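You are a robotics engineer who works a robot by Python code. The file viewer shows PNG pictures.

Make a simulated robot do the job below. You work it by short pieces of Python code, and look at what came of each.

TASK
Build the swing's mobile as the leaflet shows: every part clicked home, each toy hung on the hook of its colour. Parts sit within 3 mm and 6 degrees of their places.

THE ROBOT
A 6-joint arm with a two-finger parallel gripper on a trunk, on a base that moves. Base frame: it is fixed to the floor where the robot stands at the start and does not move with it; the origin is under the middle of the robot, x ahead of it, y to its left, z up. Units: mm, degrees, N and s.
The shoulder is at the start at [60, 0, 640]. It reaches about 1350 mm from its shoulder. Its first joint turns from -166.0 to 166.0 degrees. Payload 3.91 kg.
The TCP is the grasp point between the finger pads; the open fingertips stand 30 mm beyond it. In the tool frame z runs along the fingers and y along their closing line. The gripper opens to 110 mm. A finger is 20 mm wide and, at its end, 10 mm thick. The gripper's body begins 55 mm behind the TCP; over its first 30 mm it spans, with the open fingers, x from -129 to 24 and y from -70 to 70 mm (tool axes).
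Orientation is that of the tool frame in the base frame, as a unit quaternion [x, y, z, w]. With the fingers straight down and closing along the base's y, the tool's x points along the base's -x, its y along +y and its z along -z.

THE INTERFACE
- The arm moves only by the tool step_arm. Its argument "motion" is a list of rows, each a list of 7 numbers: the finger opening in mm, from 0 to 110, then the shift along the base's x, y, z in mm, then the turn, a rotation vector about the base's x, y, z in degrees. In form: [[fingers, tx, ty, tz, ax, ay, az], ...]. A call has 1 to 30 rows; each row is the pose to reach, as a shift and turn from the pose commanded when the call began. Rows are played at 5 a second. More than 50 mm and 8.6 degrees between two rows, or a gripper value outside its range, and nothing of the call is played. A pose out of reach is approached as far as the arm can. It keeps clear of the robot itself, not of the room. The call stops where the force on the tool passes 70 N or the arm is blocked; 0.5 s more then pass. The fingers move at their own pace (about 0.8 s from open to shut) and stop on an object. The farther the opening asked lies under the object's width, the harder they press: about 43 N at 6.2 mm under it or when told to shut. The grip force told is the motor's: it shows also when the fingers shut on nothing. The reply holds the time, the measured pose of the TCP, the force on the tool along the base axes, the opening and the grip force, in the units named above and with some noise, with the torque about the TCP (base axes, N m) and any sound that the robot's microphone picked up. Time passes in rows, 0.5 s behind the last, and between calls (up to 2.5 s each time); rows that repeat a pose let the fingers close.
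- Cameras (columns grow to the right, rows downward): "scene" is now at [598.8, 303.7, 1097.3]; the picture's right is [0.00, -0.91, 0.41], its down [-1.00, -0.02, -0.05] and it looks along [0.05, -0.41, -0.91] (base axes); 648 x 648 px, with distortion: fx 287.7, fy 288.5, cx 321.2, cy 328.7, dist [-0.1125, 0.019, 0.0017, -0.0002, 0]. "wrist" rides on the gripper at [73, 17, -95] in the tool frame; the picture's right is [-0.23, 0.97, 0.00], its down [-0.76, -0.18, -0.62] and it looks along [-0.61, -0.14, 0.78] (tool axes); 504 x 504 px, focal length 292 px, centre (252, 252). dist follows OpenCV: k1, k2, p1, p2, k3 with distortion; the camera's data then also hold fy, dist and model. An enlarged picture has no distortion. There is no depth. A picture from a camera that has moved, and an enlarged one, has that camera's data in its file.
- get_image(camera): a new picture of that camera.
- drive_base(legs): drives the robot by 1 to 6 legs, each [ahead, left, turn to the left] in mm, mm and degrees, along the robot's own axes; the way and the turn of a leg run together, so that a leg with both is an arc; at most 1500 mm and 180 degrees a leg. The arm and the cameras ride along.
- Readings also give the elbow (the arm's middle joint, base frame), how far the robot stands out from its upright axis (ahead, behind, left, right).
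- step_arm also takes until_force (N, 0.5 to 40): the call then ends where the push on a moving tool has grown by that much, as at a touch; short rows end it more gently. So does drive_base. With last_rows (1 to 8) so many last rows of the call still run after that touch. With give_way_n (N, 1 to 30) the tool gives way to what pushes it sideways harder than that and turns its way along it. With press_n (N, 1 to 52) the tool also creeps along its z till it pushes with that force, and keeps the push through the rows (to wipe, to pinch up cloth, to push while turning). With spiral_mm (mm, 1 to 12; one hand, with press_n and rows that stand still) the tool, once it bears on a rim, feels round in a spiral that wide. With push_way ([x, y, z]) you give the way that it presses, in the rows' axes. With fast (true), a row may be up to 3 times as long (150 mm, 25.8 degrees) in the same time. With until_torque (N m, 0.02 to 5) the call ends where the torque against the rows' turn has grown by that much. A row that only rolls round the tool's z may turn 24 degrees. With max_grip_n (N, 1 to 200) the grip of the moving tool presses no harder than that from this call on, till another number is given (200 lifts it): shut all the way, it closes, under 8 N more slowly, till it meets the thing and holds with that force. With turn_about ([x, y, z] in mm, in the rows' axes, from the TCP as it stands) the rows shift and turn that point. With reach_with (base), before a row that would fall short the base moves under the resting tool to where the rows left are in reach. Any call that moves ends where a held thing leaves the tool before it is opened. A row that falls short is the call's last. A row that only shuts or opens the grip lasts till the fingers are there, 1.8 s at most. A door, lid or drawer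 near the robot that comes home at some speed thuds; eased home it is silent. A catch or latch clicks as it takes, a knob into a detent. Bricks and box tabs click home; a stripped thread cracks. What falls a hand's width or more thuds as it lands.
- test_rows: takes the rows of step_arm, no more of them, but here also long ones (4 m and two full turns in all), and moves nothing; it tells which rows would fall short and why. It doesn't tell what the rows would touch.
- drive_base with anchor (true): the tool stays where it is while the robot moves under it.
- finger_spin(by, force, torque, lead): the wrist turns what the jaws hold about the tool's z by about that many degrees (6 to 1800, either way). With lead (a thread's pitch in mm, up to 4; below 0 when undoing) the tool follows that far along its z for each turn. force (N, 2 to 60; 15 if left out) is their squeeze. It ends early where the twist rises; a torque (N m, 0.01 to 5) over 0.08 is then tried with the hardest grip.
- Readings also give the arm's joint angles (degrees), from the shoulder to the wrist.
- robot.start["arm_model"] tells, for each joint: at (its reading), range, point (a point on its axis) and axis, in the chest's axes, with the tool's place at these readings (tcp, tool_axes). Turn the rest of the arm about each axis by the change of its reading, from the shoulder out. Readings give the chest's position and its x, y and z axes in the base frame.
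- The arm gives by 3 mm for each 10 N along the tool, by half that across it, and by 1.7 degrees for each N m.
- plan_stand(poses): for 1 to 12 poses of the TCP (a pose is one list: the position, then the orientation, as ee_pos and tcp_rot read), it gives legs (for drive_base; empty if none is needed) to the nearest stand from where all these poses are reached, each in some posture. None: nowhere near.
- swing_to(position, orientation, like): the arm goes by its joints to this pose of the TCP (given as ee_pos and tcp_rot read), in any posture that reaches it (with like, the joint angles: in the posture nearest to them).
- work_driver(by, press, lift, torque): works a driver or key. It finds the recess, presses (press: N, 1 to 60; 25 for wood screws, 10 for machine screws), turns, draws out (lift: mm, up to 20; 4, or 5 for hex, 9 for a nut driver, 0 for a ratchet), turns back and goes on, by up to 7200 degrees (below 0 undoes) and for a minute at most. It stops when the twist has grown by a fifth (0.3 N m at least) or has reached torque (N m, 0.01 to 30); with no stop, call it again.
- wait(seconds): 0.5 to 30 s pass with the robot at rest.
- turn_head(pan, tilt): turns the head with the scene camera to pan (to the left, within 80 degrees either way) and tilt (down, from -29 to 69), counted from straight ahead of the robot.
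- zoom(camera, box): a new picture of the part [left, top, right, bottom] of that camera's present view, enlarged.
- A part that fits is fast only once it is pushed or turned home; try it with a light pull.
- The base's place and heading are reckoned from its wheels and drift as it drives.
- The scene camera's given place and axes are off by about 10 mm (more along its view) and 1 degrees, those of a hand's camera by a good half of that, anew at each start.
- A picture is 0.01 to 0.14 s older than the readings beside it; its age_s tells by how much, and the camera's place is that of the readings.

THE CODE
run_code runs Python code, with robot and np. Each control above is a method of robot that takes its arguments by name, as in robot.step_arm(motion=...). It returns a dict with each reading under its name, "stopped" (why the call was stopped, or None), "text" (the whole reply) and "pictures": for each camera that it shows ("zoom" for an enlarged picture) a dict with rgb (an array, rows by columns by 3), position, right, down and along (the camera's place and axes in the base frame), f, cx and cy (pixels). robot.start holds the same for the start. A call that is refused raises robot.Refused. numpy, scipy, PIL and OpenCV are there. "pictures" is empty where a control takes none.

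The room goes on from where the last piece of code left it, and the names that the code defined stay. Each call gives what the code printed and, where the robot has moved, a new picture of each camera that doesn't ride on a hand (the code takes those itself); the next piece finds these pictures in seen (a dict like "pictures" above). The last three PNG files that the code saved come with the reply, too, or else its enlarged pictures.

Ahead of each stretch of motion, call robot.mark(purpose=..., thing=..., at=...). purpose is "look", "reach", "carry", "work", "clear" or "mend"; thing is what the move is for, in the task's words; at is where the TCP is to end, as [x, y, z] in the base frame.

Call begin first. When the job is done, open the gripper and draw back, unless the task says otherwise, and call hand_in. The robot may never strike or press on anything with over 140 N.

Request:
begin()

```text
The code runs in /workdir/runs/start0.
t: 0.0
ee_pos: [483.7, 346.2, 1062.3]
tcp_rot: [-0.001, 1.0, -0.001, -0.001]
ft_force: [0.3, -0.4, -0.3]
torque: [0.04, 0.03, -0.01]
finger_gap: 109.8
finger_force: 0.1
joint angles: [-39.3, -4.9, 0.0, 96.1, 0.0, 88.7, 39.3]
elbow: [57.0, -3.2, 1233.6]
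robot x, y, heading: [1.8, -0.7, -0.3]
stands out: [614.0, 305.0, 416.0, 305.0]
chest position: [61.4, 1.4, 639.4]
chest axes: [[1.0, 0.0, -0.0022], [0.0, 1.0, -0.0011], [0.0022, 0.0011, 1.0]]
head pan, tilt: [-23.9, -3.0]
at 0 s; pictures: scene
```

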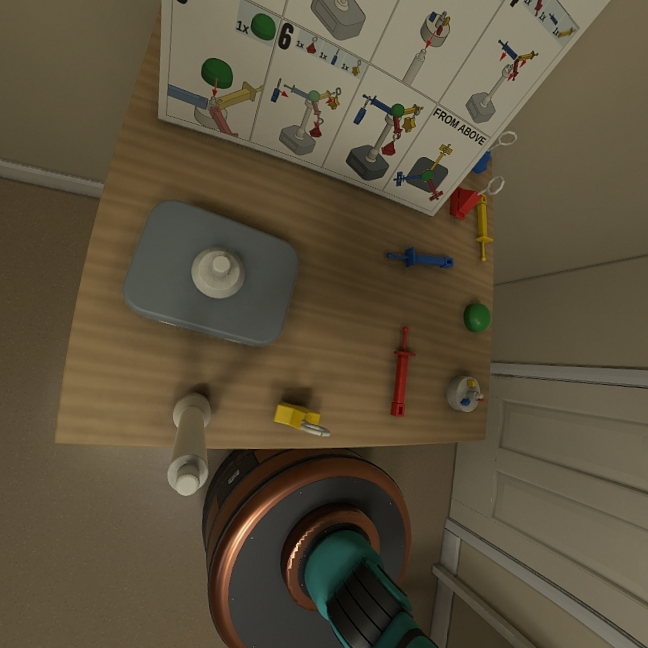

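```python
import numpy as np, cv2
from PIL import Image
def show(d,depth=0):
    for k,v in d.items():
        if isinstance(v,dict):
            print(' '*depth+k+':'); show(v,depth+2)
        elif isinstance(v,np.ndarray) and v.size>30: print(' '*depth+k,v.shape)
        else: print(' '*depth+k,v)
show(robot.start)
r=robot.get_image(camera='wrist')
show(r)
Image.fromarray(r['pictures']['wrist']['rgb']).save('w0.png')
```

```text
stopped None
text t: 0.0
ee_pos: [483.7, 346.2, 1062.3]
tcp_rot: [-0.001, 1.0, -0.001, -0.001]
ft_force: [0.3, -0.4, -0.3]
torque: [0.04, 0.03, -0.01]
finger_gap: 109.8
finger_force: 0.1
joint angles: [-39.3, -4.9, 0.0, 96.1, 0.0, 88.7, 39.3]
elbow: [57.0, -3.2, 1233.6]
robot x, y, heading: [1.8, -0.7, -0.3]
stands out: [614.0, 305.0, 416.0, 305.0]
chest position: [61.4, 1.4, 639.4]
chest axes: [[1.0, 0.0, -0.0022], [0.0, 1.0, -0.0011], [0.0022, 0.0011, 1.0]]
head pan, tilt: [-23.9, -3.0]
t 0.0
ee_pos [483.7, 346.2, 1062.3]
tcp_rot [-0.001, 1.0, -0.001, -0.001]
ft_force [0.3, -0.4, -0.3]
torque [0.04, 0.03, -0.01]
finger_gap 109.8
finger_force 0.1
joint angles [-39.3, -4.9, 0.0, 96.1, 0.0, 88.7, 39.3]
elbow [57.0, -3.2, 1233.6]
robot x, y, heading [1.8, -0.7, -0.3]
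stands out [614.0, 305.0, 416.0, 305.0]
chest position [61.4, 1.4, 639.4]
chest axes [[1.0, 0.0, -0.0022], [0.0, 1.0, -0.0011], [0.0022, 0.0011, 1.0]]
head pan, tilt [-23.9, -3.0]
pictures:
  scene:
    position [ 598.8  303.7 1097.3]
    right [ 4.000e-04 -9.141e-01  4.055e-01]
    down [-0.9987 -0.0212 -0.0467]
    along [ 0.0513 -0.405  -0.9129]
    f 287.7
    cx 321.2
    cy 328.7
    fy 288.5
    dist [-0.1125  0.019   0.0017 -0.0002  0.    ]
    model radial
    age_s 0.03
    rgb (648, 648, 3)
  wrist:
    position [ 409.8  363.9 1157.2]
    right [ 0.2282  0.9736 -0.0012]
    down [ 0.762  -0.1779  0.6228]
    along [ 0.6061 -0.143  -0.7824]
    f 291.8
    cx 252.0
    cy 252.0
    age_s 0.032
    rgb (504, 504, 3)
arm_model:
  at [-39.32, -4.88, 0.0, 96.11, -0.04, 88.71, 39.32]
  range [[-164.0, 164.0], [-84.0, 118.0], [0.0, 0.0], [2.0, 147.0], [-164.0, 164.0], [-115.0, 115.0], [-172.0, 172.0]]
  point [[-1.1, -0.5, -149.3], [-1.4, -0.7, 0.7], [-13.5, -10.4, 177.8], [-6.1, -4.1, 595.2], [130.0, 107.4, 638.1], [417.8, 343.2, 631.1], [418.0, 343.2, 561.1]]
  axis [[0.0022, 0.0011, -1.0], [-0.6336, 0.7737, -0.0006], [0.0, 0.0, 0.0], [-0.6336, 0.7737, -0.0006], [0.7735, 0.6335, -0.019], [-0.6336, 0.7736, -0.0014], [0.0035, 0.0011, -1.0]]
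  slides [False, False, False, False, False, False, False]
  tcp [418.5, 343.4, 426.1]
  tool_axes [[-1.0, 0.0, -0.0035], [0.0, 1.0, 0.0011], [0.0035, 0.0011, -1.0]]
stopped None
text taken
taken 
pictures:
  wrist:
    position [ 409.8  363.9 1157.2]
    right [ 0.2282  0.9736 -0.0012]
    down [ 0.762  -0.1779  0.6228]
    along [ 0.6061 -0.143  -0.7824]
    f 291.8
    cx 252.0
    cy 252.0
    age_s 0.032
    rgb (504, 504, 3)
at 0 s; pictures: w0.png
```

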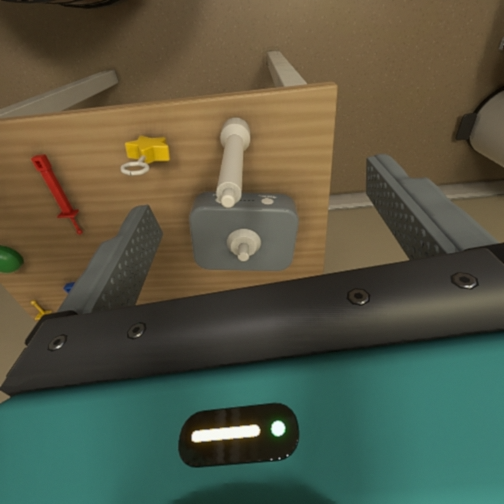

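```python
def zs(cam,box,name):
    r=robot.zoom(camera=cam,box=box)
    p=r['pictures']['zoom']
    Image.fromarray(p['rgb']).save(name)
    return p
p1=zs('scene',[150,0,380,230],'z1.png')
show(p1)
p2=zs('scene',[320,0,600,230],'z2.png')
p3=zs('scene',[320,90,480,230],'z3.png')
```

```text
position [ 598.8  303.7 1097.3]
right [ 4.000e-04 -9.141e-01  4.055e-01]
down [-0.9987 -0.0212 -0.0467]
along [ 0.0513 -0.405  -0.9129]
f 635.6
cx 473.7
cy 869.6
age_s 0.03
rgb (648, 648, 3)
at 0 s; pictures: z1.png, z2.png, z3.png
```

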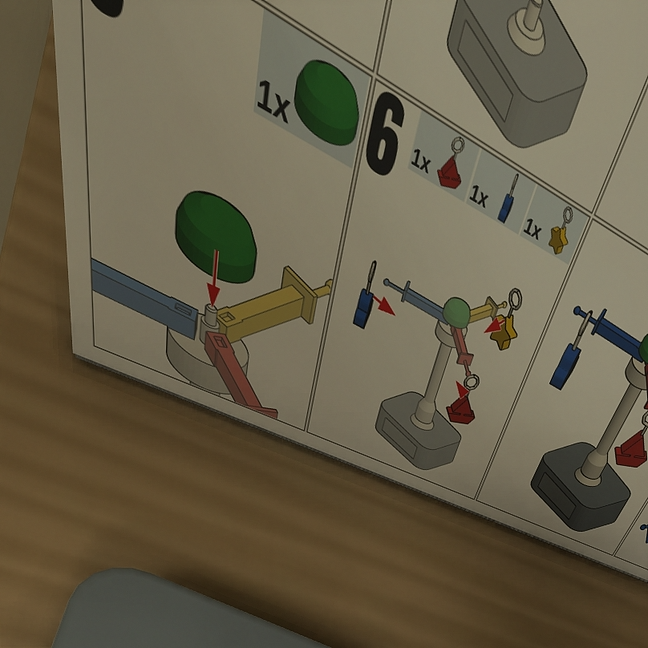

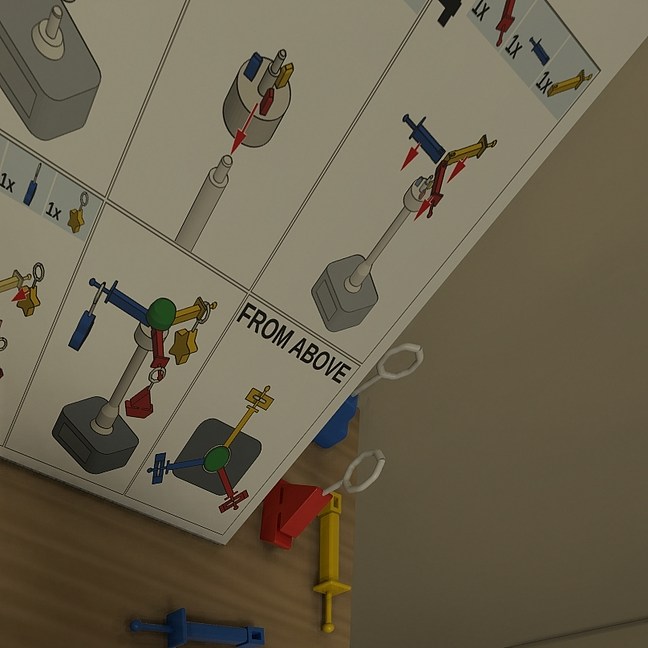

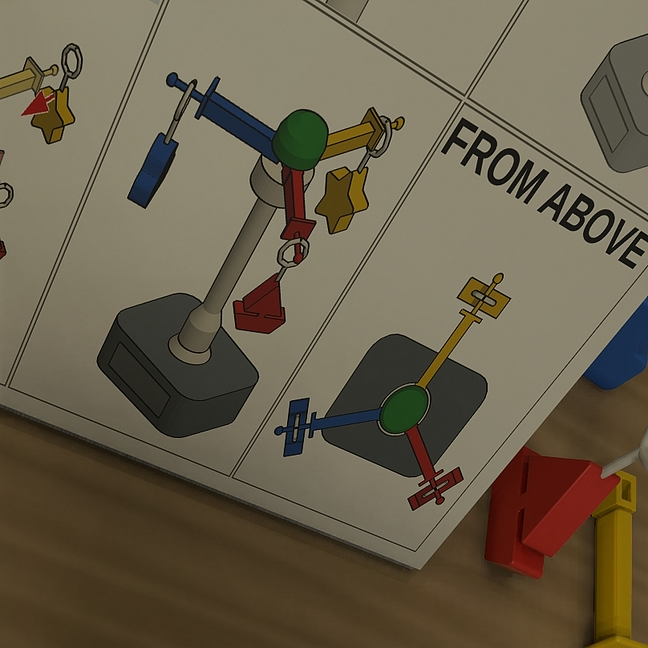

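```python
robot.mark(purpose='look',thing='leaflet',at=[483.7,346.2,1062.3])
r=robot.turn_head(pan=-22,tilt=-29)
show(r)
```

```text
stopped None
text t: 1.3
ee_pos: [483.8, 346.3, 1062.0]
tcp_rot: [-0.001, 1.0, -0.001, -0.001]
ft_force: [0.3, 0.2, 0.0]
torque: [0.02, -0.02, 0.0]
finger_gap: 109.8
finger_force: 0.0
joint angles: [-39.3, -4.8, 0.0, 96.1, -0.1, 88.8, 39.3]
elbow: [57.0, -3.2, 1233.6]
robot x, y, heading: [1.8, -0.7, -0.3]
stands out: [646.0, 305.0, 416.0, 305.0]
chest position: [61.4, 1.4, 639.4]
chest axes: [[1.0, 0.0, -0.0022], [0.0, 1.0, -0.0011], [0.0022, 0.0011, 1.0]]
head pan, tilt: [-21.9, -28.6]
t 1.3
ee_pos [483.8, 346.3, 1062.0]
tcp_rot [-0.001, 1.0, -0.001, -0.001]
ft_force [0.3, 0.2, 0.0]
torque [0.02, -0.02, 0.0]
finger_gap 109.8
finger_force 0.0
joint angles [-39.3, -4.8, 0.0, 96.1, -0.1, 88.8, 39.3]
elbow [57.0, -3.2, 1233.6]
robot x, y, heading [1.8, -0.7, -0.3]
stands out [646.0, 305.0, 416.0, 305.0]
chest position [61.4, 1.4, 639.4]
chest axes [[1.0, 0.0, -0.0022], [0.0, 1.0, -0.0011], [0.0022, 0.0011, 1.0]]
head pan, tilt [-21.9, -28.6]
pictures:
at 1 s; pictures: scene
```

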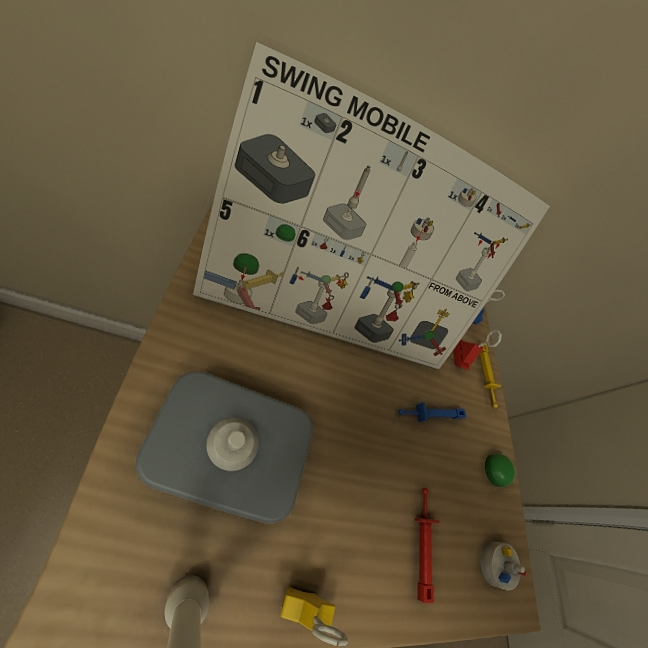

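```python
show(seen)
S1=seen['scene']
p1=zs('scene',[215,70,385,240],'z1.png')
p2=zs('scene',[300,110,470,280],'z2.png')
p3=zs('scene',[400,160,540,300],'z3.png')
```

```text
scene:
  position [ 640.7  315.8 1117.1]
  right [ 8.000e-04 -9.267e-01  3.757e-01]
  down [-0.8788 -0.1799 -0.442 ]
  along [ 0.4772 -0.3298 -0.8145]
  f 287.7
  cx 321.2
  cy 328.7
  fy 288.5
  dist [-0.1125  0.019   0.0017 -0.0002  0.    ]
  model radial
  age_s 0.032
  rgb (648, 648, 3)
at 1 s; pictures: z1.png, z2.png, z3.png
```

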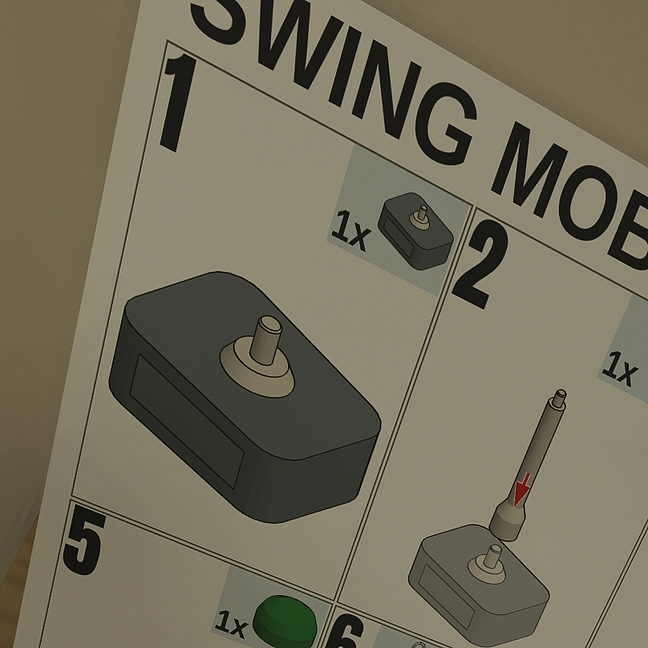

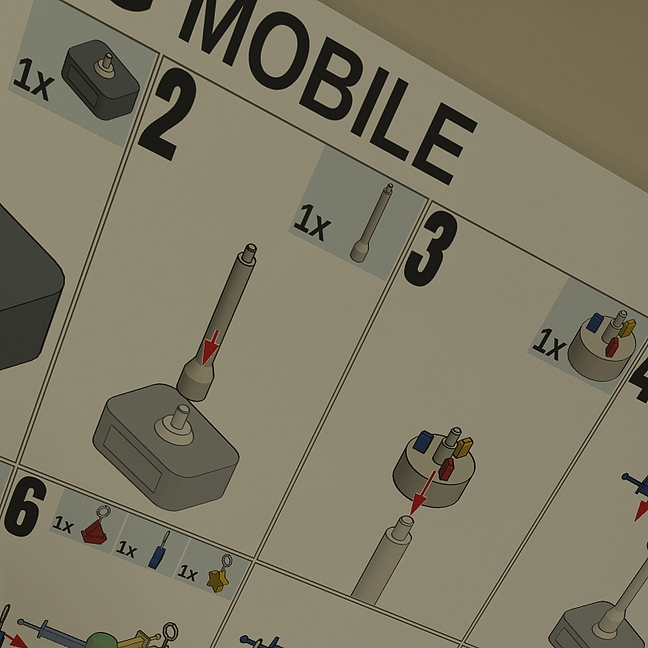

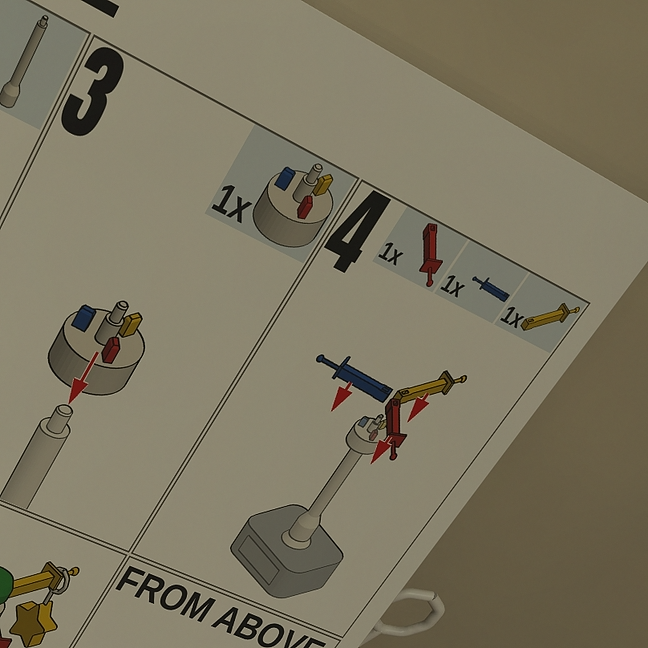

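```python
def cam_R(p): return np.array([p['right'],p['down'],p['along']],float)
def proj(p,X):
    X=np.asarray(X,float); R=cam_R(p)
    c=(X-np.array(p['position']))@R.T
    x=c[...,0]/c[...,2]; y=c[...,1]/c[...,2]
    d=p.get('dist',None)
    if d is not None:
        k1,k2,p1,p2,k3=d; r2=x*x+y*y; rad=1+k1*r2+k2*r2**2+k3*r2**3
        x,y=x*rad+2*p1*x*y+p2*(r2+2*x*x), y*rad+p1*(r2+2*y*y)+2*p2*x*y
    return np.stack([p['f']*x+p['cx'],p.get('fy',p['f'])*y+p['cy']],-1)
def ray(p,uv):
    u,v=uv
    d=p.get('dist',None)
    if d is not None:
        K=np.array([[p['f'],0,p['cx']],[0,p.get('fy',p['f']),p['cy']],[0,0,1.]])
        x,y=cv2.undistortPointsIter(np.array([[[u,v]]],float),K,np.array(d,float),None,None,(3,100,1e-9))[0,0]
    else: x,y=(u-p['cx'])/p['f'],(v-p['cy'])/p.get('fy',p['f'])
    r=cam_R(p).T@np.array([x,y,1.]); return np.array(p['position'],float),r/np.linalg.norm(r)
def onz(p,uv,z):
    o,r=ray(p,uv); return o+r*(z-o[2])/r[2]
def tri(obs):
    A=np.zeros((3,3));b=np.zeros(3);rs=[]
    for p,uv in obs:
        o,r=ray(p,uv);M=np.eye(3)-np.outer(r,r);A+=M;b+=M@o;rs.append((o,M))
    X=np.linalg.solve(A,b)
    return X,[round(float(np.linalg.norm(M@(X-o))),2) for o,M in rs]
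def zq(cam,box):
    return robot.zoom(camera=cam,box=[float(b) for b in box])['pictures']['zoom']
# leaflet corners
cs=[(257,42),(549,207),(441,369),(193,293)]
rs=[ray(S1,c)[1] for c in cs]
# solve parallelogram: a r0 - b r1 + c r2 - d r3 = 0
M=np.array([rs[0],-rs[1],rs[2],-rs[3]]).T
k=np.linalg.svd(M)[2][-1]; k=k/k[3]
P=[k[i]*rs[i] for i in range(4)]
print([np.linalg.norm(P[(i+1)%4]-P[i]) for i in range(4)], np.dot(P[1]-P[0],P[3]-P[0]))
W=2000;H=int(W*np.linalg.norm(P[3]-P[0])/np.linalg.norm(P[1]-P[0]))
uu,vv=np.meshgrid(np.linspace(0,1,W),np.linspace(0,1,H))
X=S1['position']+300*(P[0]+uu[...,None]*(P[1]-P[0])+vv[...,None]*(P[3]-P[0]))
out=np.zeros((H,W,3),np.uint8)
for x0 in range(180,550,90):
    for y0 in range(30,370,90):
        p=zq('scene',[x0,y0,x0+108,y0+108])
        m=proj(p,X).astype(np.float32)
        ok=(m[...,0]>2)&(m[...,0]<645)&(m[...,1]>2)&(m[...,1]<645)
        im=cv2.remap(p['rgb'],m[...,0],m[...,1],cv2.INTER_CUBIC)
        out[ok]=im[ok]
leaf=np.clip(out*1.6,0,255).astype(np.uint8)
Image.fromarray(leaf).save('leaf.png')
Image.fromarray(leaf[H//2:,W//2:]).save('leaf2.png')
Image.fromarray(leaf[H//2:,:W//2]).save('leaf3.png')
```

```text
[np.float64(0.9847890124118134), np.float64(0.6937035395841531), np.float64(0.9847890124118135), np.float64(0.6937035395841529)] 0.0017066126138786596
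at 1 s; pictures: leaf.png, leaf2.png, leaf3.png
```

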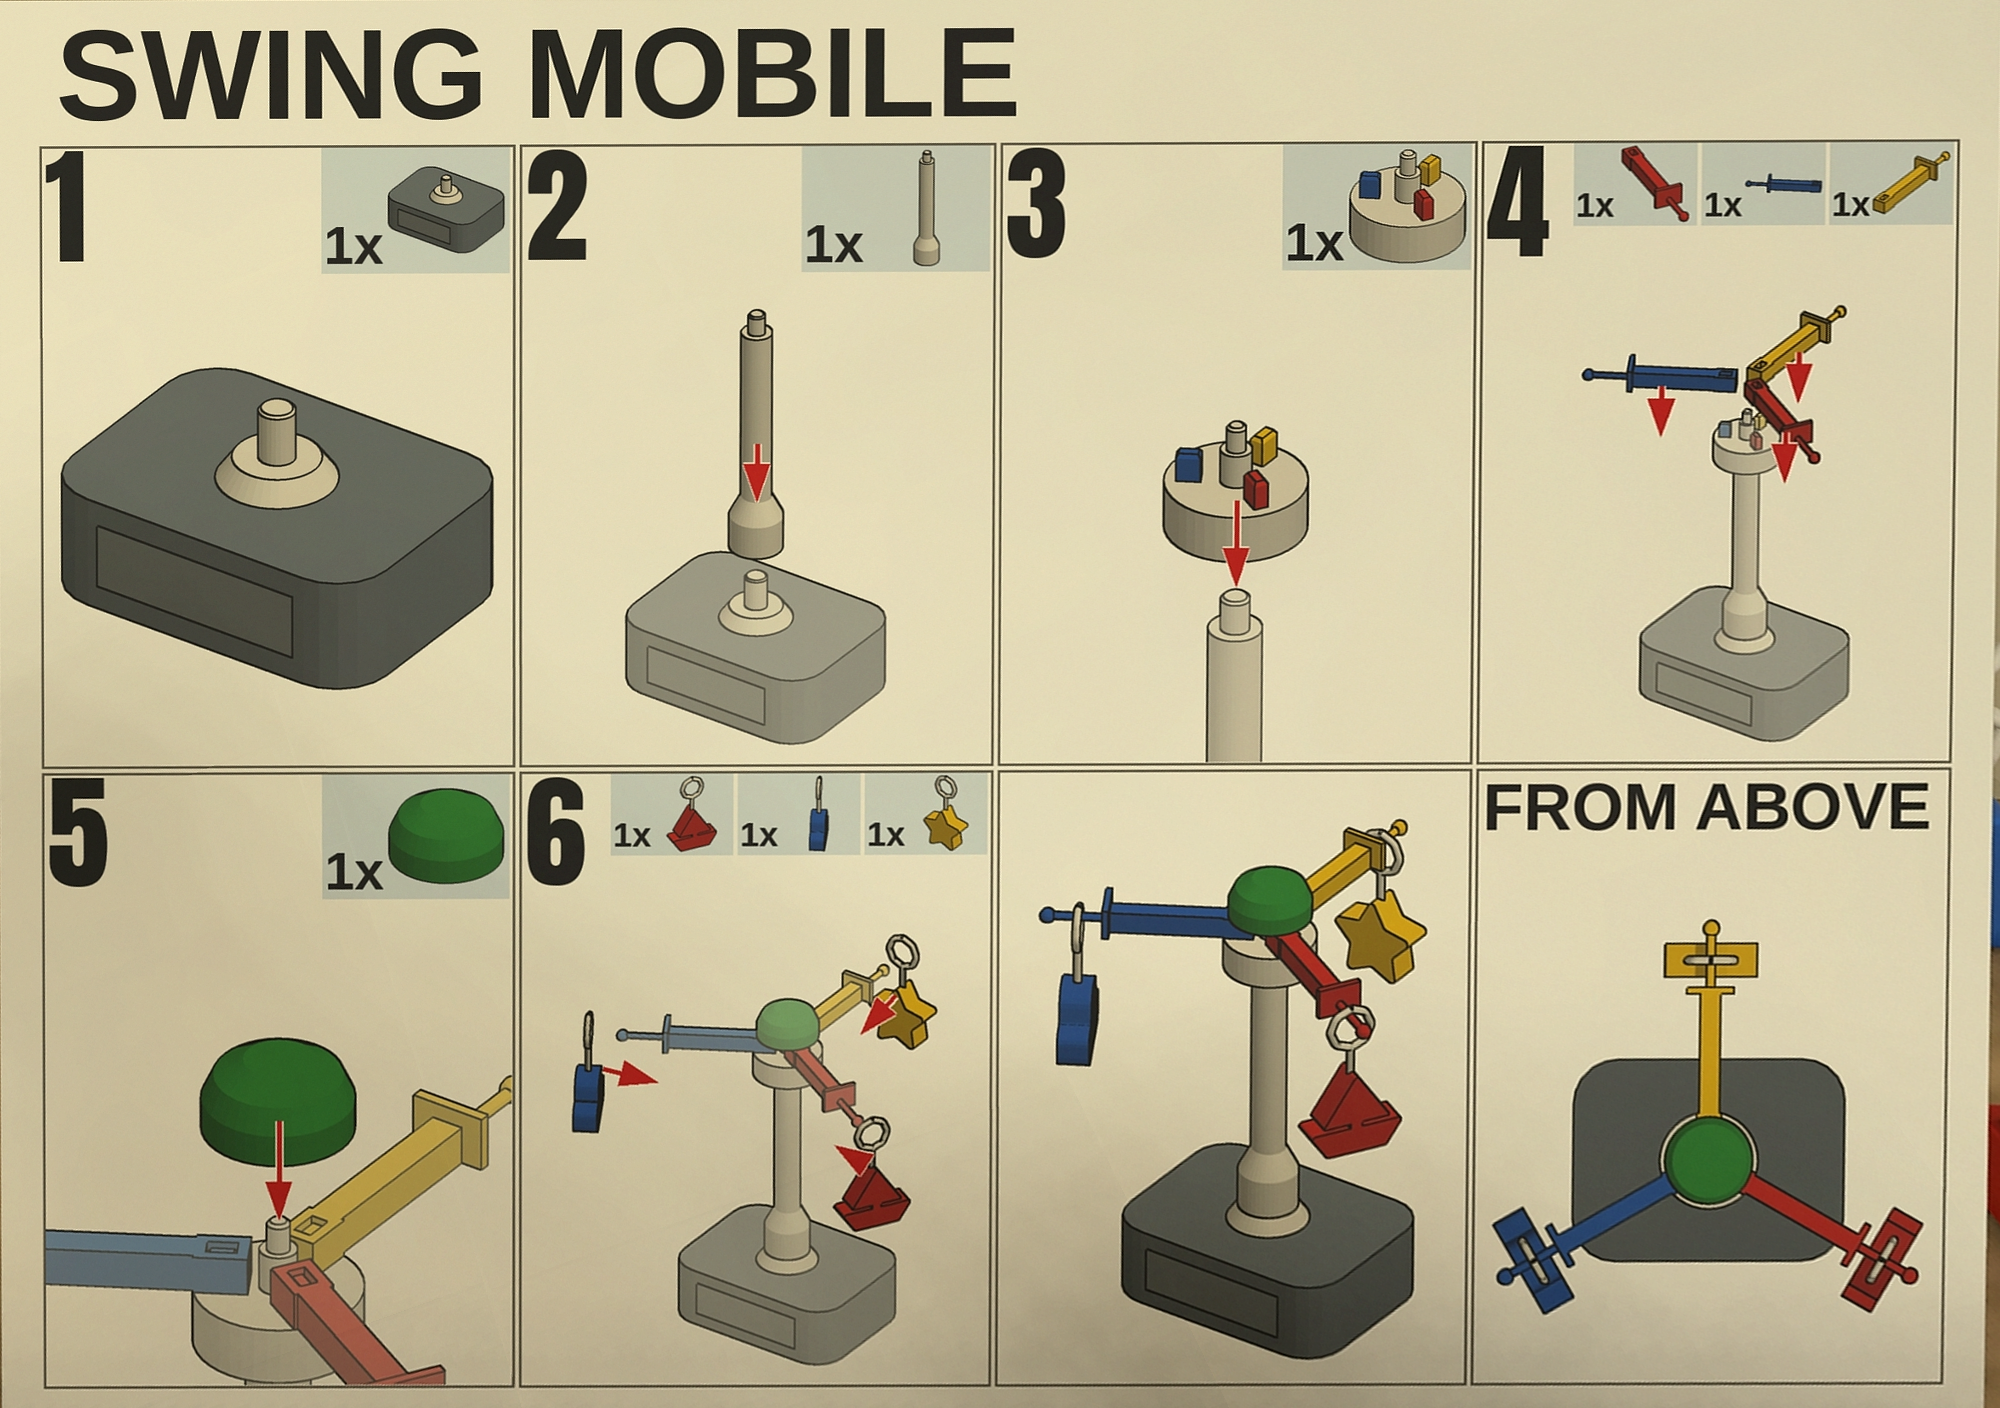

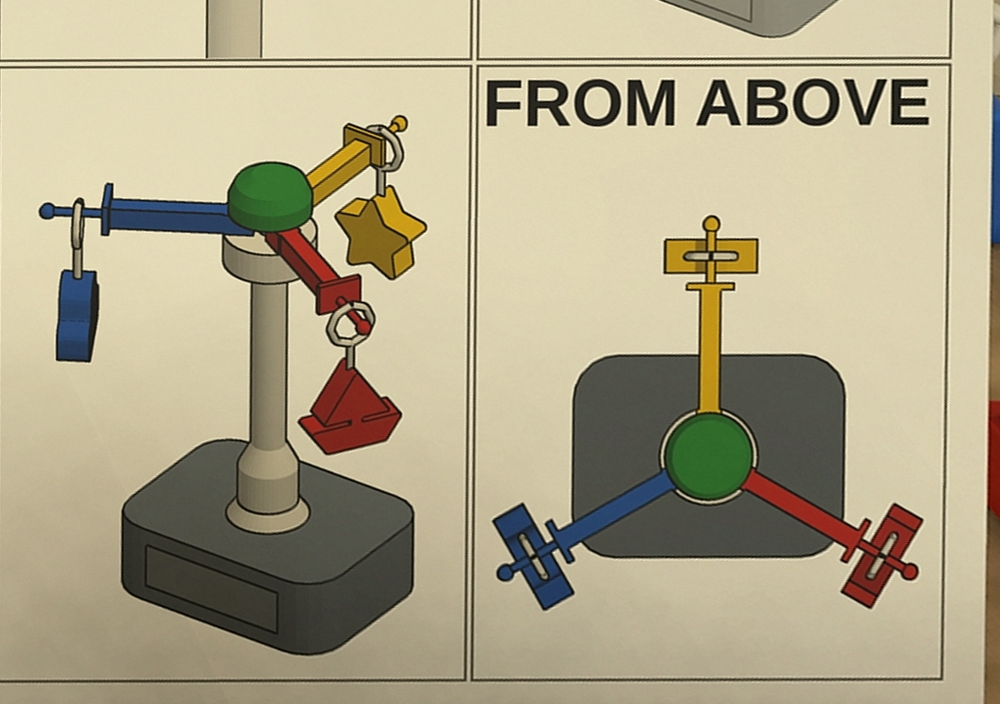

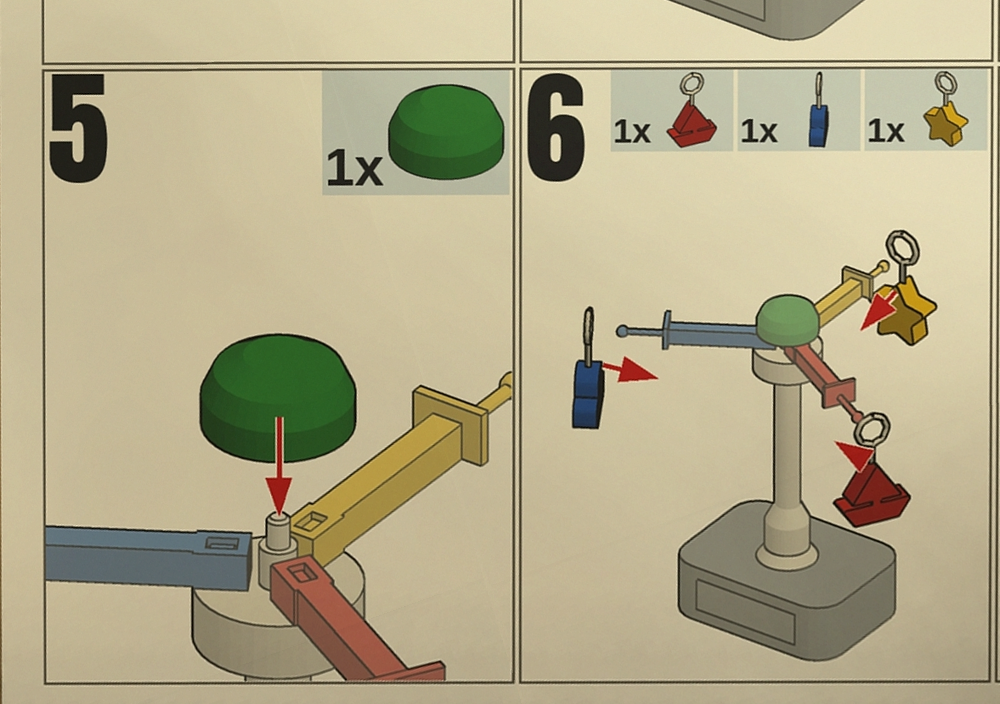

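```python
def mosaic(ps,name,cols=2,gain=1.5):
    ims=[np.clip((p['rgb'] if isinstance(p,dict) else p).astype(float)*gain,0,255).astype(np.uint8) for p in ps]
    h=max(i.shape[0] for i in ims);w=max(i.shape[1] for i in ims)
    rows=(len(ims)+cols-1)//cols
    o=np.zeros((rows*h,cols*w,3),np.uint8)
    for i,im in enumerate(ims):
        o[(i//cols)*h:(i//cols)*h+im.shape[0],(i%cols)*w:(i%cols)*w+im.shape[1]]=im
    Image.fromarray(o).save(name)
def zc(cam,u,v,s): return zq(cam,[u-s/2,v-s/2,u+s/2,v+s/2])
Z1={}
Z1['base']=zc('scene',226,445,200)
Z1['peg']=zc('scene',232,445,100)
Z1['hub']=zc('scene',502,566,100)
Z1['cap']=zc('scene',499,470,100)
Z1['red']=zc('scene',426,545,130)
Z1['blue']=zc('scene',432,412,100)
Z1['yel']=zc('scene',480,350,130)
Z1['star']=zc('scene',313,598,100)
mosaic([Z1[k] for k in ['base','peg','hub','cap']],'m1.png')
mosaic([Z1[k] for k in ['red','blue','yel','star']],'m2.png')
W0={}
W0['base']=zc('wrist',243,230,130)
W0['pole']=zc('wrist',232,163,110)
W0['star']=zc('wrist',146,155,84)
W0['red']=zc('wrist',56,195,100)
mosaic(list(W0.values()),'m3.png',gain=1.1)
```

```text
at 1 s; pictures: m1.png, m2.png, m3.png
```

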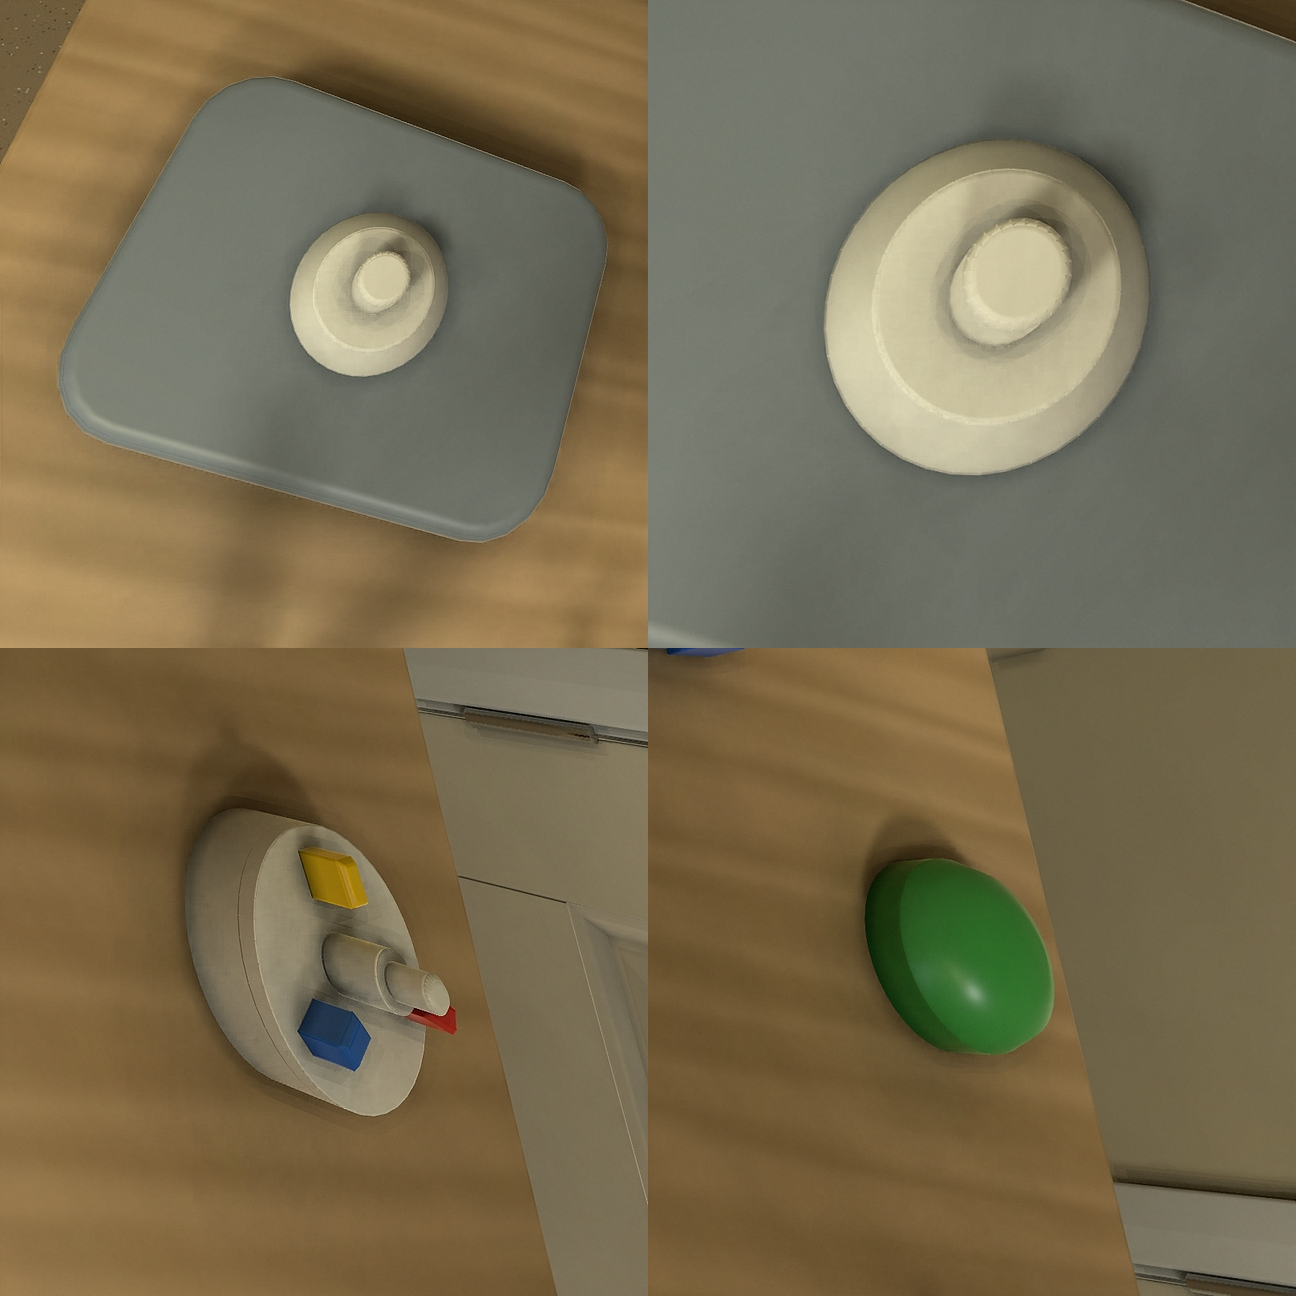

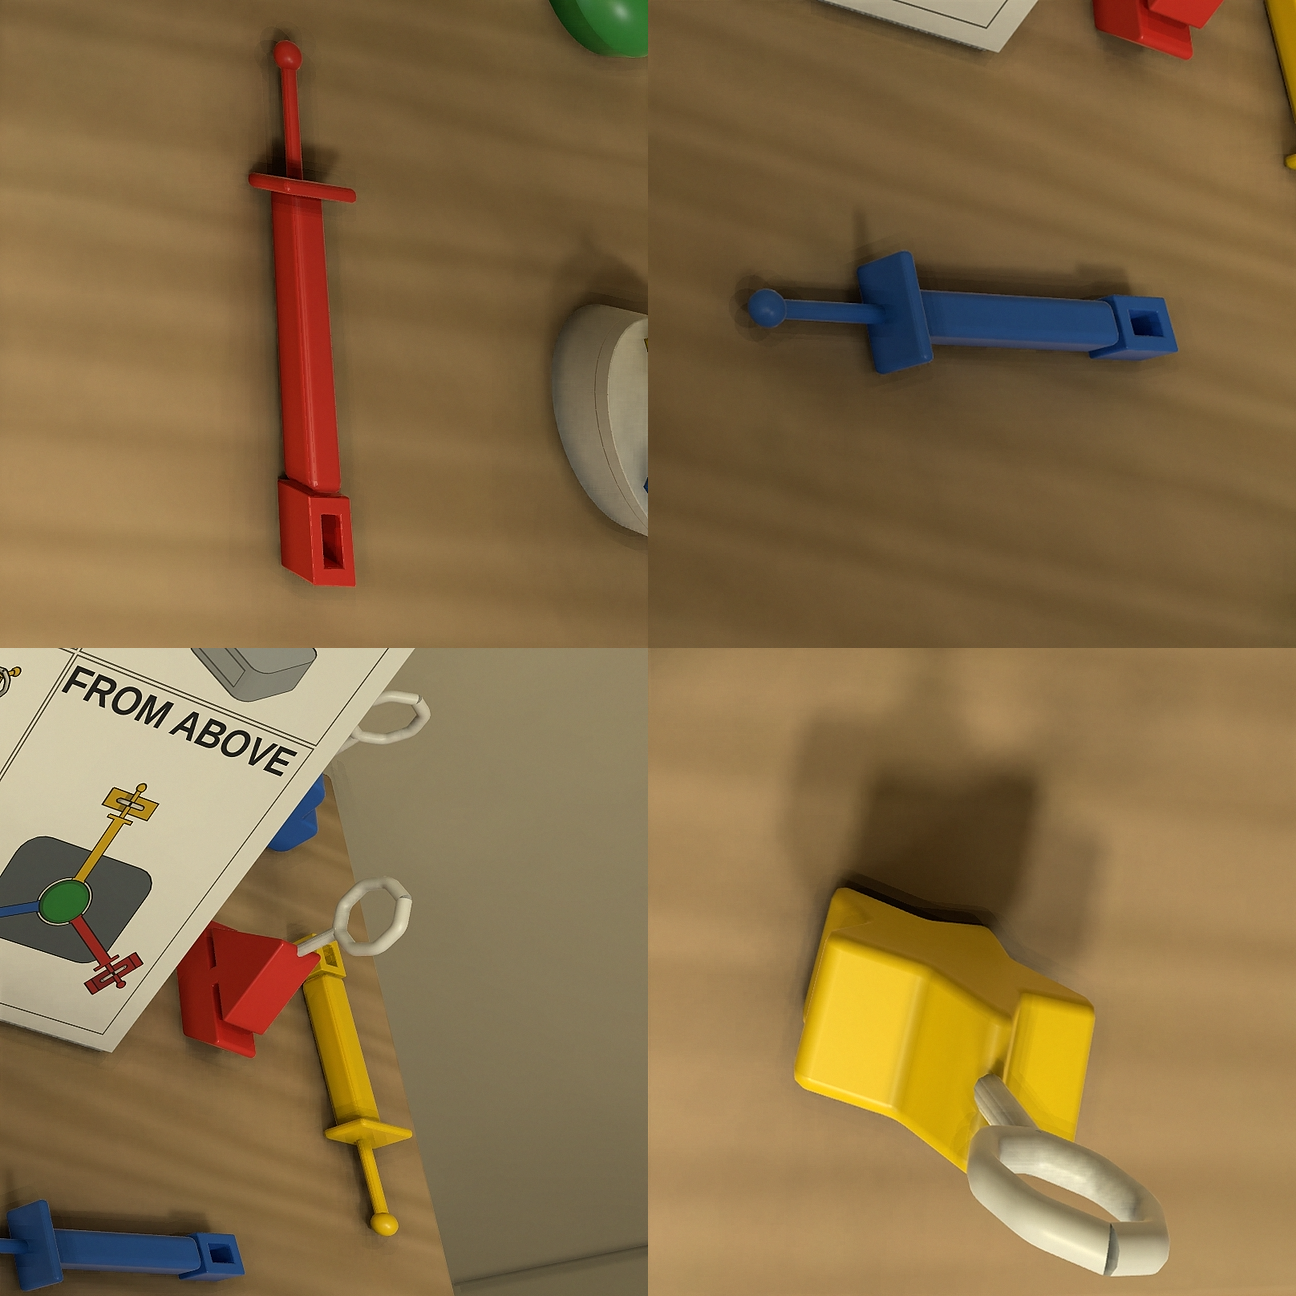

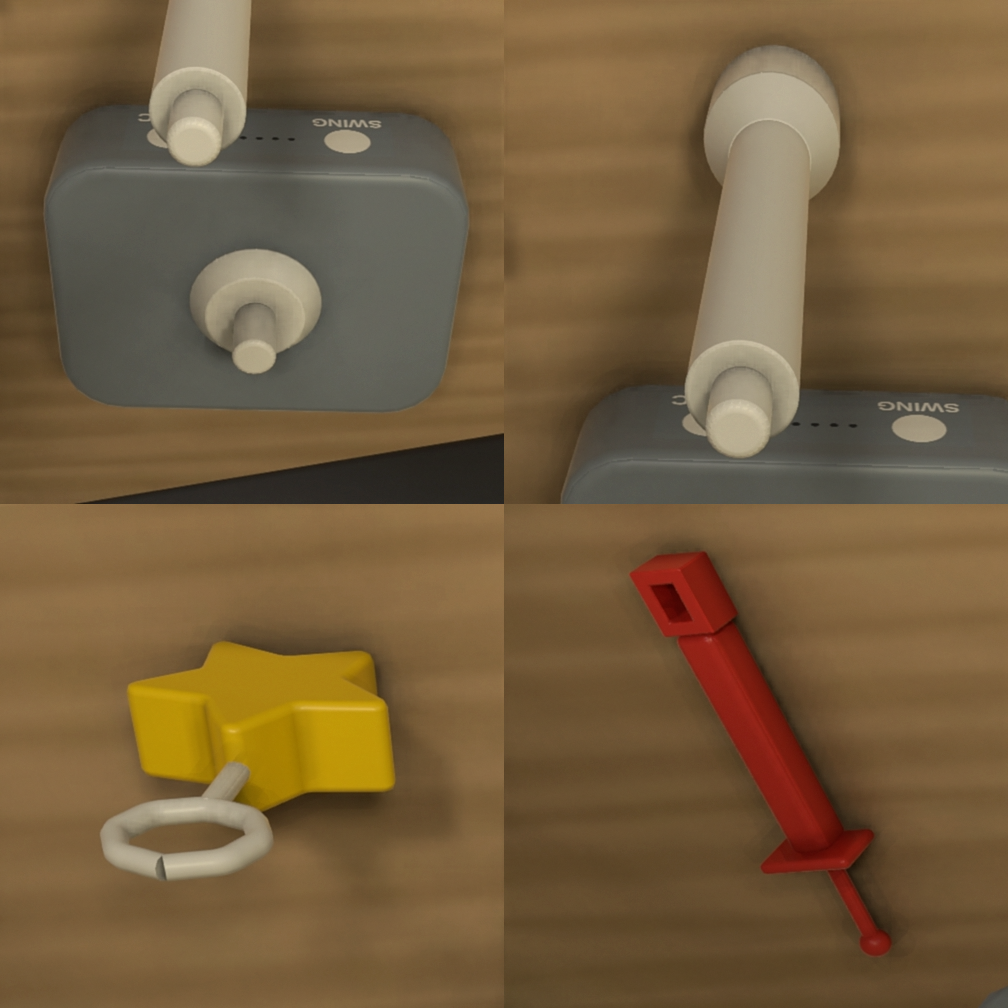

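```python
np.set_printoptions(precision=2,suppress=True,linewidth=150)
S0=robot.start['pictures']['scene']; Wr0=robot.start['pictures']['wrist']
print('peg',tri([(Z1['peg'],(372,269)),(W0['base'],(254,356))]))
print('peg S0',tri([(S0,(221,262.5)),(W0['base'],(254,356))]))
print('red ball',tri([(Z1['red'],(287,56)),(W0['red'],(875-504,942-504))]))
print('red corner',tri([(Z1['red'],(355,585)),(W0['red'],(631-504,572-504))]))
print('pole top',tri([(S0,(187,485)),(W0['pole'],(738-504,433))]))
print('ring top',tri([(Z1['star'],(1112-648,1252-648)),(W0['star'],(162,868-504))]))
```

```text
peg (array([677.61, 284.78, 818.42]), [2.61, 2.61])
peg S0 (array([674.64, 286.03, 821.67]), [2.2, 2.2])
red ball (array([623.74,  -0.07, 737.46]), [3.42, 3.42])
red corner (array([489.48,  12.81, 745.35]), [4.21, 4.21])
pole top (array([524.63, 311.94, 932.9 ]), [3.4, 3.4])
ring top (array([513.56, 190.99, 836.49]), [3.8, 3.8])
at 1 s; pictures: none, as the robot has not moved
```

```python
zt=735
bl=onz(S1,cs[3],zt); br=onz(S1,cs[2],zt)
print(bl,br,np.linalg.norm(bl-br))
sc=np.linalg.norm(bl-S1['position'])/np.linalg.norm(P[3])
print([S1['position']+sc*p for p in P])
for n,uv,z in [('hub',(497,566),zt+10),('cap',(498,470),zt+10),('blue',(432,412),zt+8),('yel',(489,378),zt+8),('boat',(464,356),zt+10),('bluetoy',(478,318),zt+15),('star',(300,605),zt+20)]:
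    print(n,onz(S1,uv,z))
for uv in [(56,442),(485,439),(160,15),(492,170)]: print('table',onz(S0,uv,zt))
S1z=zc('scene',470,310,160)
mosaic([S1z],'m1.png',cols=1)
```

```text
[882.59 363.63 735.  ] [828.35 -83.51 735.  ] 450.4157455804017
[array([1045.08,  345.72, 1004.8 ]), array([ 989.54,  -98.65, 1007.45]), array([827.05, -80.74, 737.65]), array([882.59, 363.63, 735.  ])]
hub [ 511.39 -122.16  745.  ]
cap [ 648.45 -167.    745.  ]
blue [742.83 -36.   743.  ]
yel [ 821.8  -205.63  743.  ]
boat [ 860.16 -143.36  745.  ]
bluetoy [ 961.83 -214.87  750.  ]
star [515.19 193.16 755.  ]
table [495.09 446.18 735.  ]
table [ 414.21 -203.39  735.  ]
table [1032.75  377.86  735.  ]
table [ 975.54 -265.99  735.  ]
at 1 s; pictures: m1.png
```

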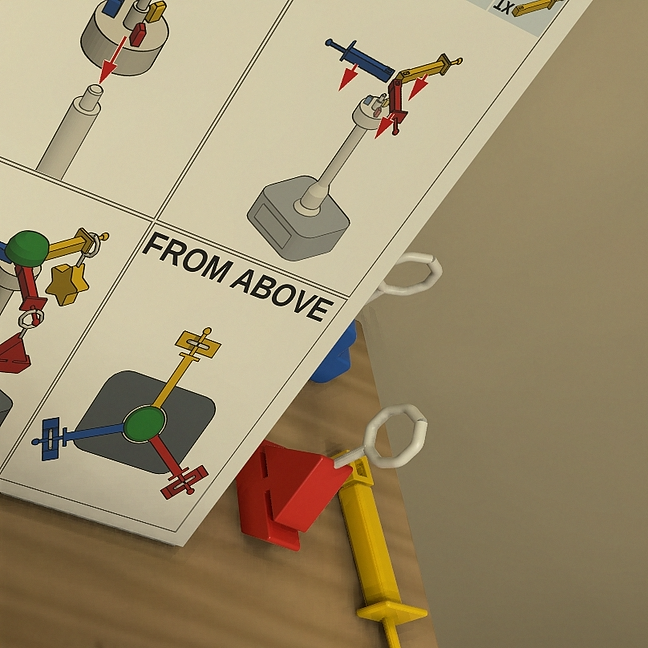

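```python
from scipy.spatial.transform import Rotation as Rot, Slerp
from scipy.ndimage import gaussian_filter1d
ST={'pos':np.array([483.8,346.3,1062.0]),'rot':Rot.from_quat([-0.001,1,-0.001,-0.001]),'grip':110.,'r':None}
RD=Rot.from_quat([0,1,0,0])
def Rz(a): return Rot.from_rotvec([0,0,np.radians(a)])
def down(yaw): return Rz(yaw)*RD
def upd(r,quiet=False):
    ST['pos']=np.array(r['ee_pos'],float); ST['rot']=Rot.from_quat(r['tcp_rot']); ST['r']=r
    if not quiet:
        e=(ST['rot']*RD.inv()).as_euler('ZYX',degrees=True)
        extra=[l for l in r['text'].split('\n') if not l.startswith(('t:','ee_pos','tcp_rot','ft_force','torque','finger_','joint','elbow','robot x','stands','chest','head'))]
        print('t',r['t'],'pos',ST['pos'],'ypr',e,'F',r['ft_force'],'T',r['torque'],'gap',r['finger_gap'],'gF',r['finger_force'],'stop',r['stopped'],extra)
    return r
def plan(wps,v=40.,w=7.5,smooth=15.,hold=0):
    # wps: list of (pos,rot,grip); None keeps the former. Gives rows with eased ends and rounded corners
    P=[ST['pos'].copy()];Rs=[ST['rot']];G=[ST['grip']]
    for p,r,g in wps:
        P.append(P[-1] if p is None else np.array(p,float));Rs.append(Rs[-1] if r is None else r);G.append(G[-1] if g is None else g)
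    d=[];cum=np.zeros(3)
    pts=[np.r_[G[0],0,0,0,0,0,0]]
    for i in range(1,len(P)):
        rv=(Rs[i]*Rs[i-1].inv()).as_rotvec()
        L=max(np.linalg.norm(P[i]-P[i-1]),np.degrees(np.linalg.norm(rv))*v/w,1e-3)
        n=max(int(np.ceil(L*2)),1)
        for k in range(1,n+1):
            s=k/n; r=Rot.from_rotvec(rv*s)*Rs[i-1]*Rs[0].inv()
            rvv=np.degrees(r.as_rotvec()); prev=pts[-1][4:]; nn=np.linalg.norm(rvv)
            if nn>90:
                alt=rvv-360*rvv/nn
                if np.linalg.norm(alt-prev)<np.linalg.norm(rvv-prev): rvv=alt
            pts.append(np.r_[G[i-1]+(G[i]-G[i-1])*s,P[i-1]+(P[i]-P[i-1])*s-P[0],rvv])
    pts=np.array(pts);N=len(pts)
    if len(wps)>1 and smooth>0:
        m=min(int(smooth*2*4)+1,N-1)
        ext=np.vstack([2*pts[0]-pts[m:0:-1],pts,2*pts[-1]-pts[-2:-m-2:-1]])
        sm=gaussian_filter1d(ext,min(smooth*2,m/4),axis=0,mode='nearest')[m:m+N]
        sm[:,0]=pts[:,0]; sm[0]=pts[0]; sm[-1]=pts[-1]; pts=sm
    L=(N-1)/2
    n=2
    while True:
        k=np.arange(n); sp=np.minimum(1,np.minimum((k+1)/3.,(n-k)/3.5))
        if sp.sum()*v>=L: break
        n+=1
    s=np.cumsum(sp)/sp.sum()*(N-1)
    rows=np.array([np.interp(s,np.arange(N),pts[:,j]) for j in range(7)]).T
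    rows=np.vstack([rows]+[rows[-1:]]*hold)
    return rows,G[-1]
def go(wps,v=40.,w=7.5,smooth=15.,hold=0,test=False,quiet=False,**kw):
    rows,g=plan(wps,v,w,smooth,hold)
    assert len(rows)<=30,len(rows)
    if test:
        print(len(rows),robot.test_rows(motion=rows.tolist())['text']); return rows
    r=robot.step_arm(motion=rows.tolist(),**kw); ST['grip']=g
    return upd(r,quiet)
SN={}
def snap(name,cams=('wrist','scene')):
    d={'pos':ST['pos'].copy(),'rot':ST['rot'],'r':ST['r']}
    for c in cams: d[c]=robot.get_image(camera=c)['pictures'][c]
    SN[name]=d; return d
def tiles(cam,n=3):
    S=648 if cam=='scene' else 504; s=S/n
    return [zq(cam,[i*s,j*s,(i+1)*s,(j+1)*s]) for j in range(n) for i in range(n)]
d=snap('s1'); d['st']=tiles('scene',4); d['wt']=tiles('wrist',4); d['Z']=Z1; d['W']=W0
rows=go([([525,312,985],down(0),60)],test=True);print(rows)
robot.mark(purpose='reach',thing='pole',at=[525,312,895])
r=go([([525,312,985],down(0),60)])
d=snap('s2'); show(d['scene']); print(r['text'])
mosaic([d['wrist']],'m1.png',cols=1,gain=1.1)
```

```text
5 every row is in reach
[[103.86   5.06  -4.21  -9.46   0.01  -0.01  -0.01]
 [ 91.58  15.18 -12.64 -28.37   0.04  -0.04  -0.04]
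 [ 75.79  28.19 -23.47 -52.68   0.08  -0.08  -0.08]
 [ 65.26  36.86 -30.69 -68.89   0.1   -0.1   -0.1 ]
 [ 60.    41.2  -34.3  -77.     0.11  -0.11  -0.11]]
t 3.6 pos [523.4 310.9 986.6] ypr [-0.   -0.23  0.34] F [-0.2, -0.3, 0.2] T [0.0, 0.01, 0.0] gap 59.9 gF 0.0 stop None []
position [ 680.3  279.8 1042.1]
right [-0.   -0.93  0.37]
down [-0.88 -0.18 -0.45]
along [ 0.48 -0.32 -0.81]
f 287.7
cx 321.2
cy 328.7
fy 288.5
dist [-0.11  0.02  0.   -0.    0.  ]
model radial
age_s 0.044
rgb (648, 648, 3)
t: 3.6
ee_pos: [523.4, 310.9, 986.6]
tcp_rot: [0.0, 1.0, 0.003, 0.002]
ft_force: [-0.2, -0.3, 0.2]
torque: [0.0, 0.01, 0.0]
finger_gap: 59.9
finger_force: 0.0
joint angles: [-33.8, -3.9, 0.0, 103.0, 0.1, 80.4, 33.8]
elbow: [64.1, 3.1, 1236.2]
joints allow a turn about the tool's z of: [130.0, -200.0]
robot x, y, heading: [1.8, -0.7, -0.3]
stands out: [686.0, 305.0, 371.0, 305.0]
chest position: [61.5, 1.3, 639.4]
chest axes: [[1.0, 0.0, -0.0024], [0.0, 1.0, -0.001], [0.0024, 0.001, 1.0]]
head pan, tilt: [-21.9, -28.6]
at 4 s; pictures: scene, m1.png
```

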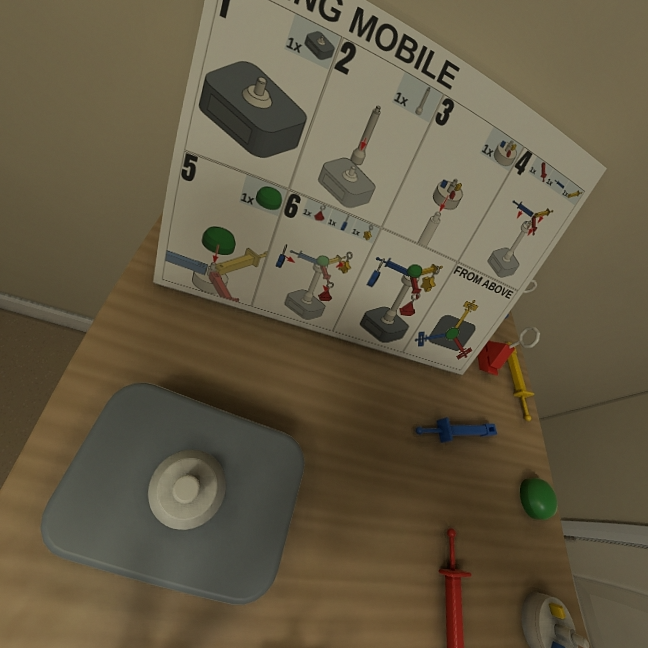

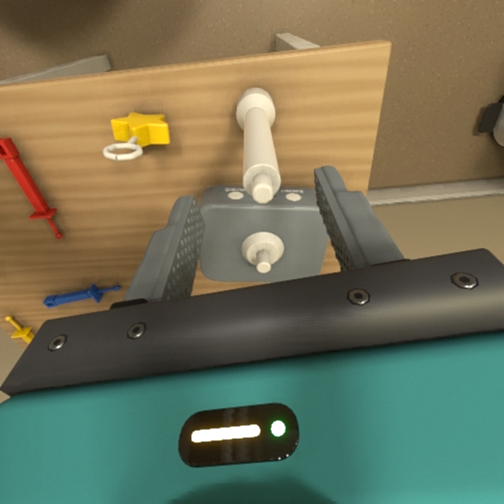

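```python
d=SN['s2']; d['st']=tiles('scene',4); d['wt']=tiles('wrist',4)
W2={}
W2['base']=zc('wrist',263,235,140)
W2['pole']=zc('wrist',260,145,126)
W2['star']=zc('wrist',138,136,84)
W2['red']=zc('wrist',55,190,110)
W2['fl']=zc('wrist',185,225,84)
W2['fr']=zc('wrist',335,195,84)
Z2={}
Z2['peg']=zc('scene',186,490,108)
Z2['base']=zc('scene',172,492,280)
Z2['blue']=zc('scene',456,430,108)
Z2['red']=zc('scene',455,580,120)
d['Z']=Z2; d['W']=W2
mosaic(list(W2.values()),'m1.png',cols=3,gain=1.0)
mosaic(list(Z2.values()),'m2.png',cols=2,gain=1.5)
r=robot.wait(seconds=0.5); upd(r)
```

```text
t 4.1 pos [523.7 311.  986.5] ypr [-0.   -0.23  0.34] F [0.1, -0.1, -1.0] T [0.0, -0.04, 0.0] gap 59.9 gF 0.2 stop None ['mean force: [0.07, -0.59, -0.25]']
at 4 s; pictures: scene, m1.png, m2.png
```

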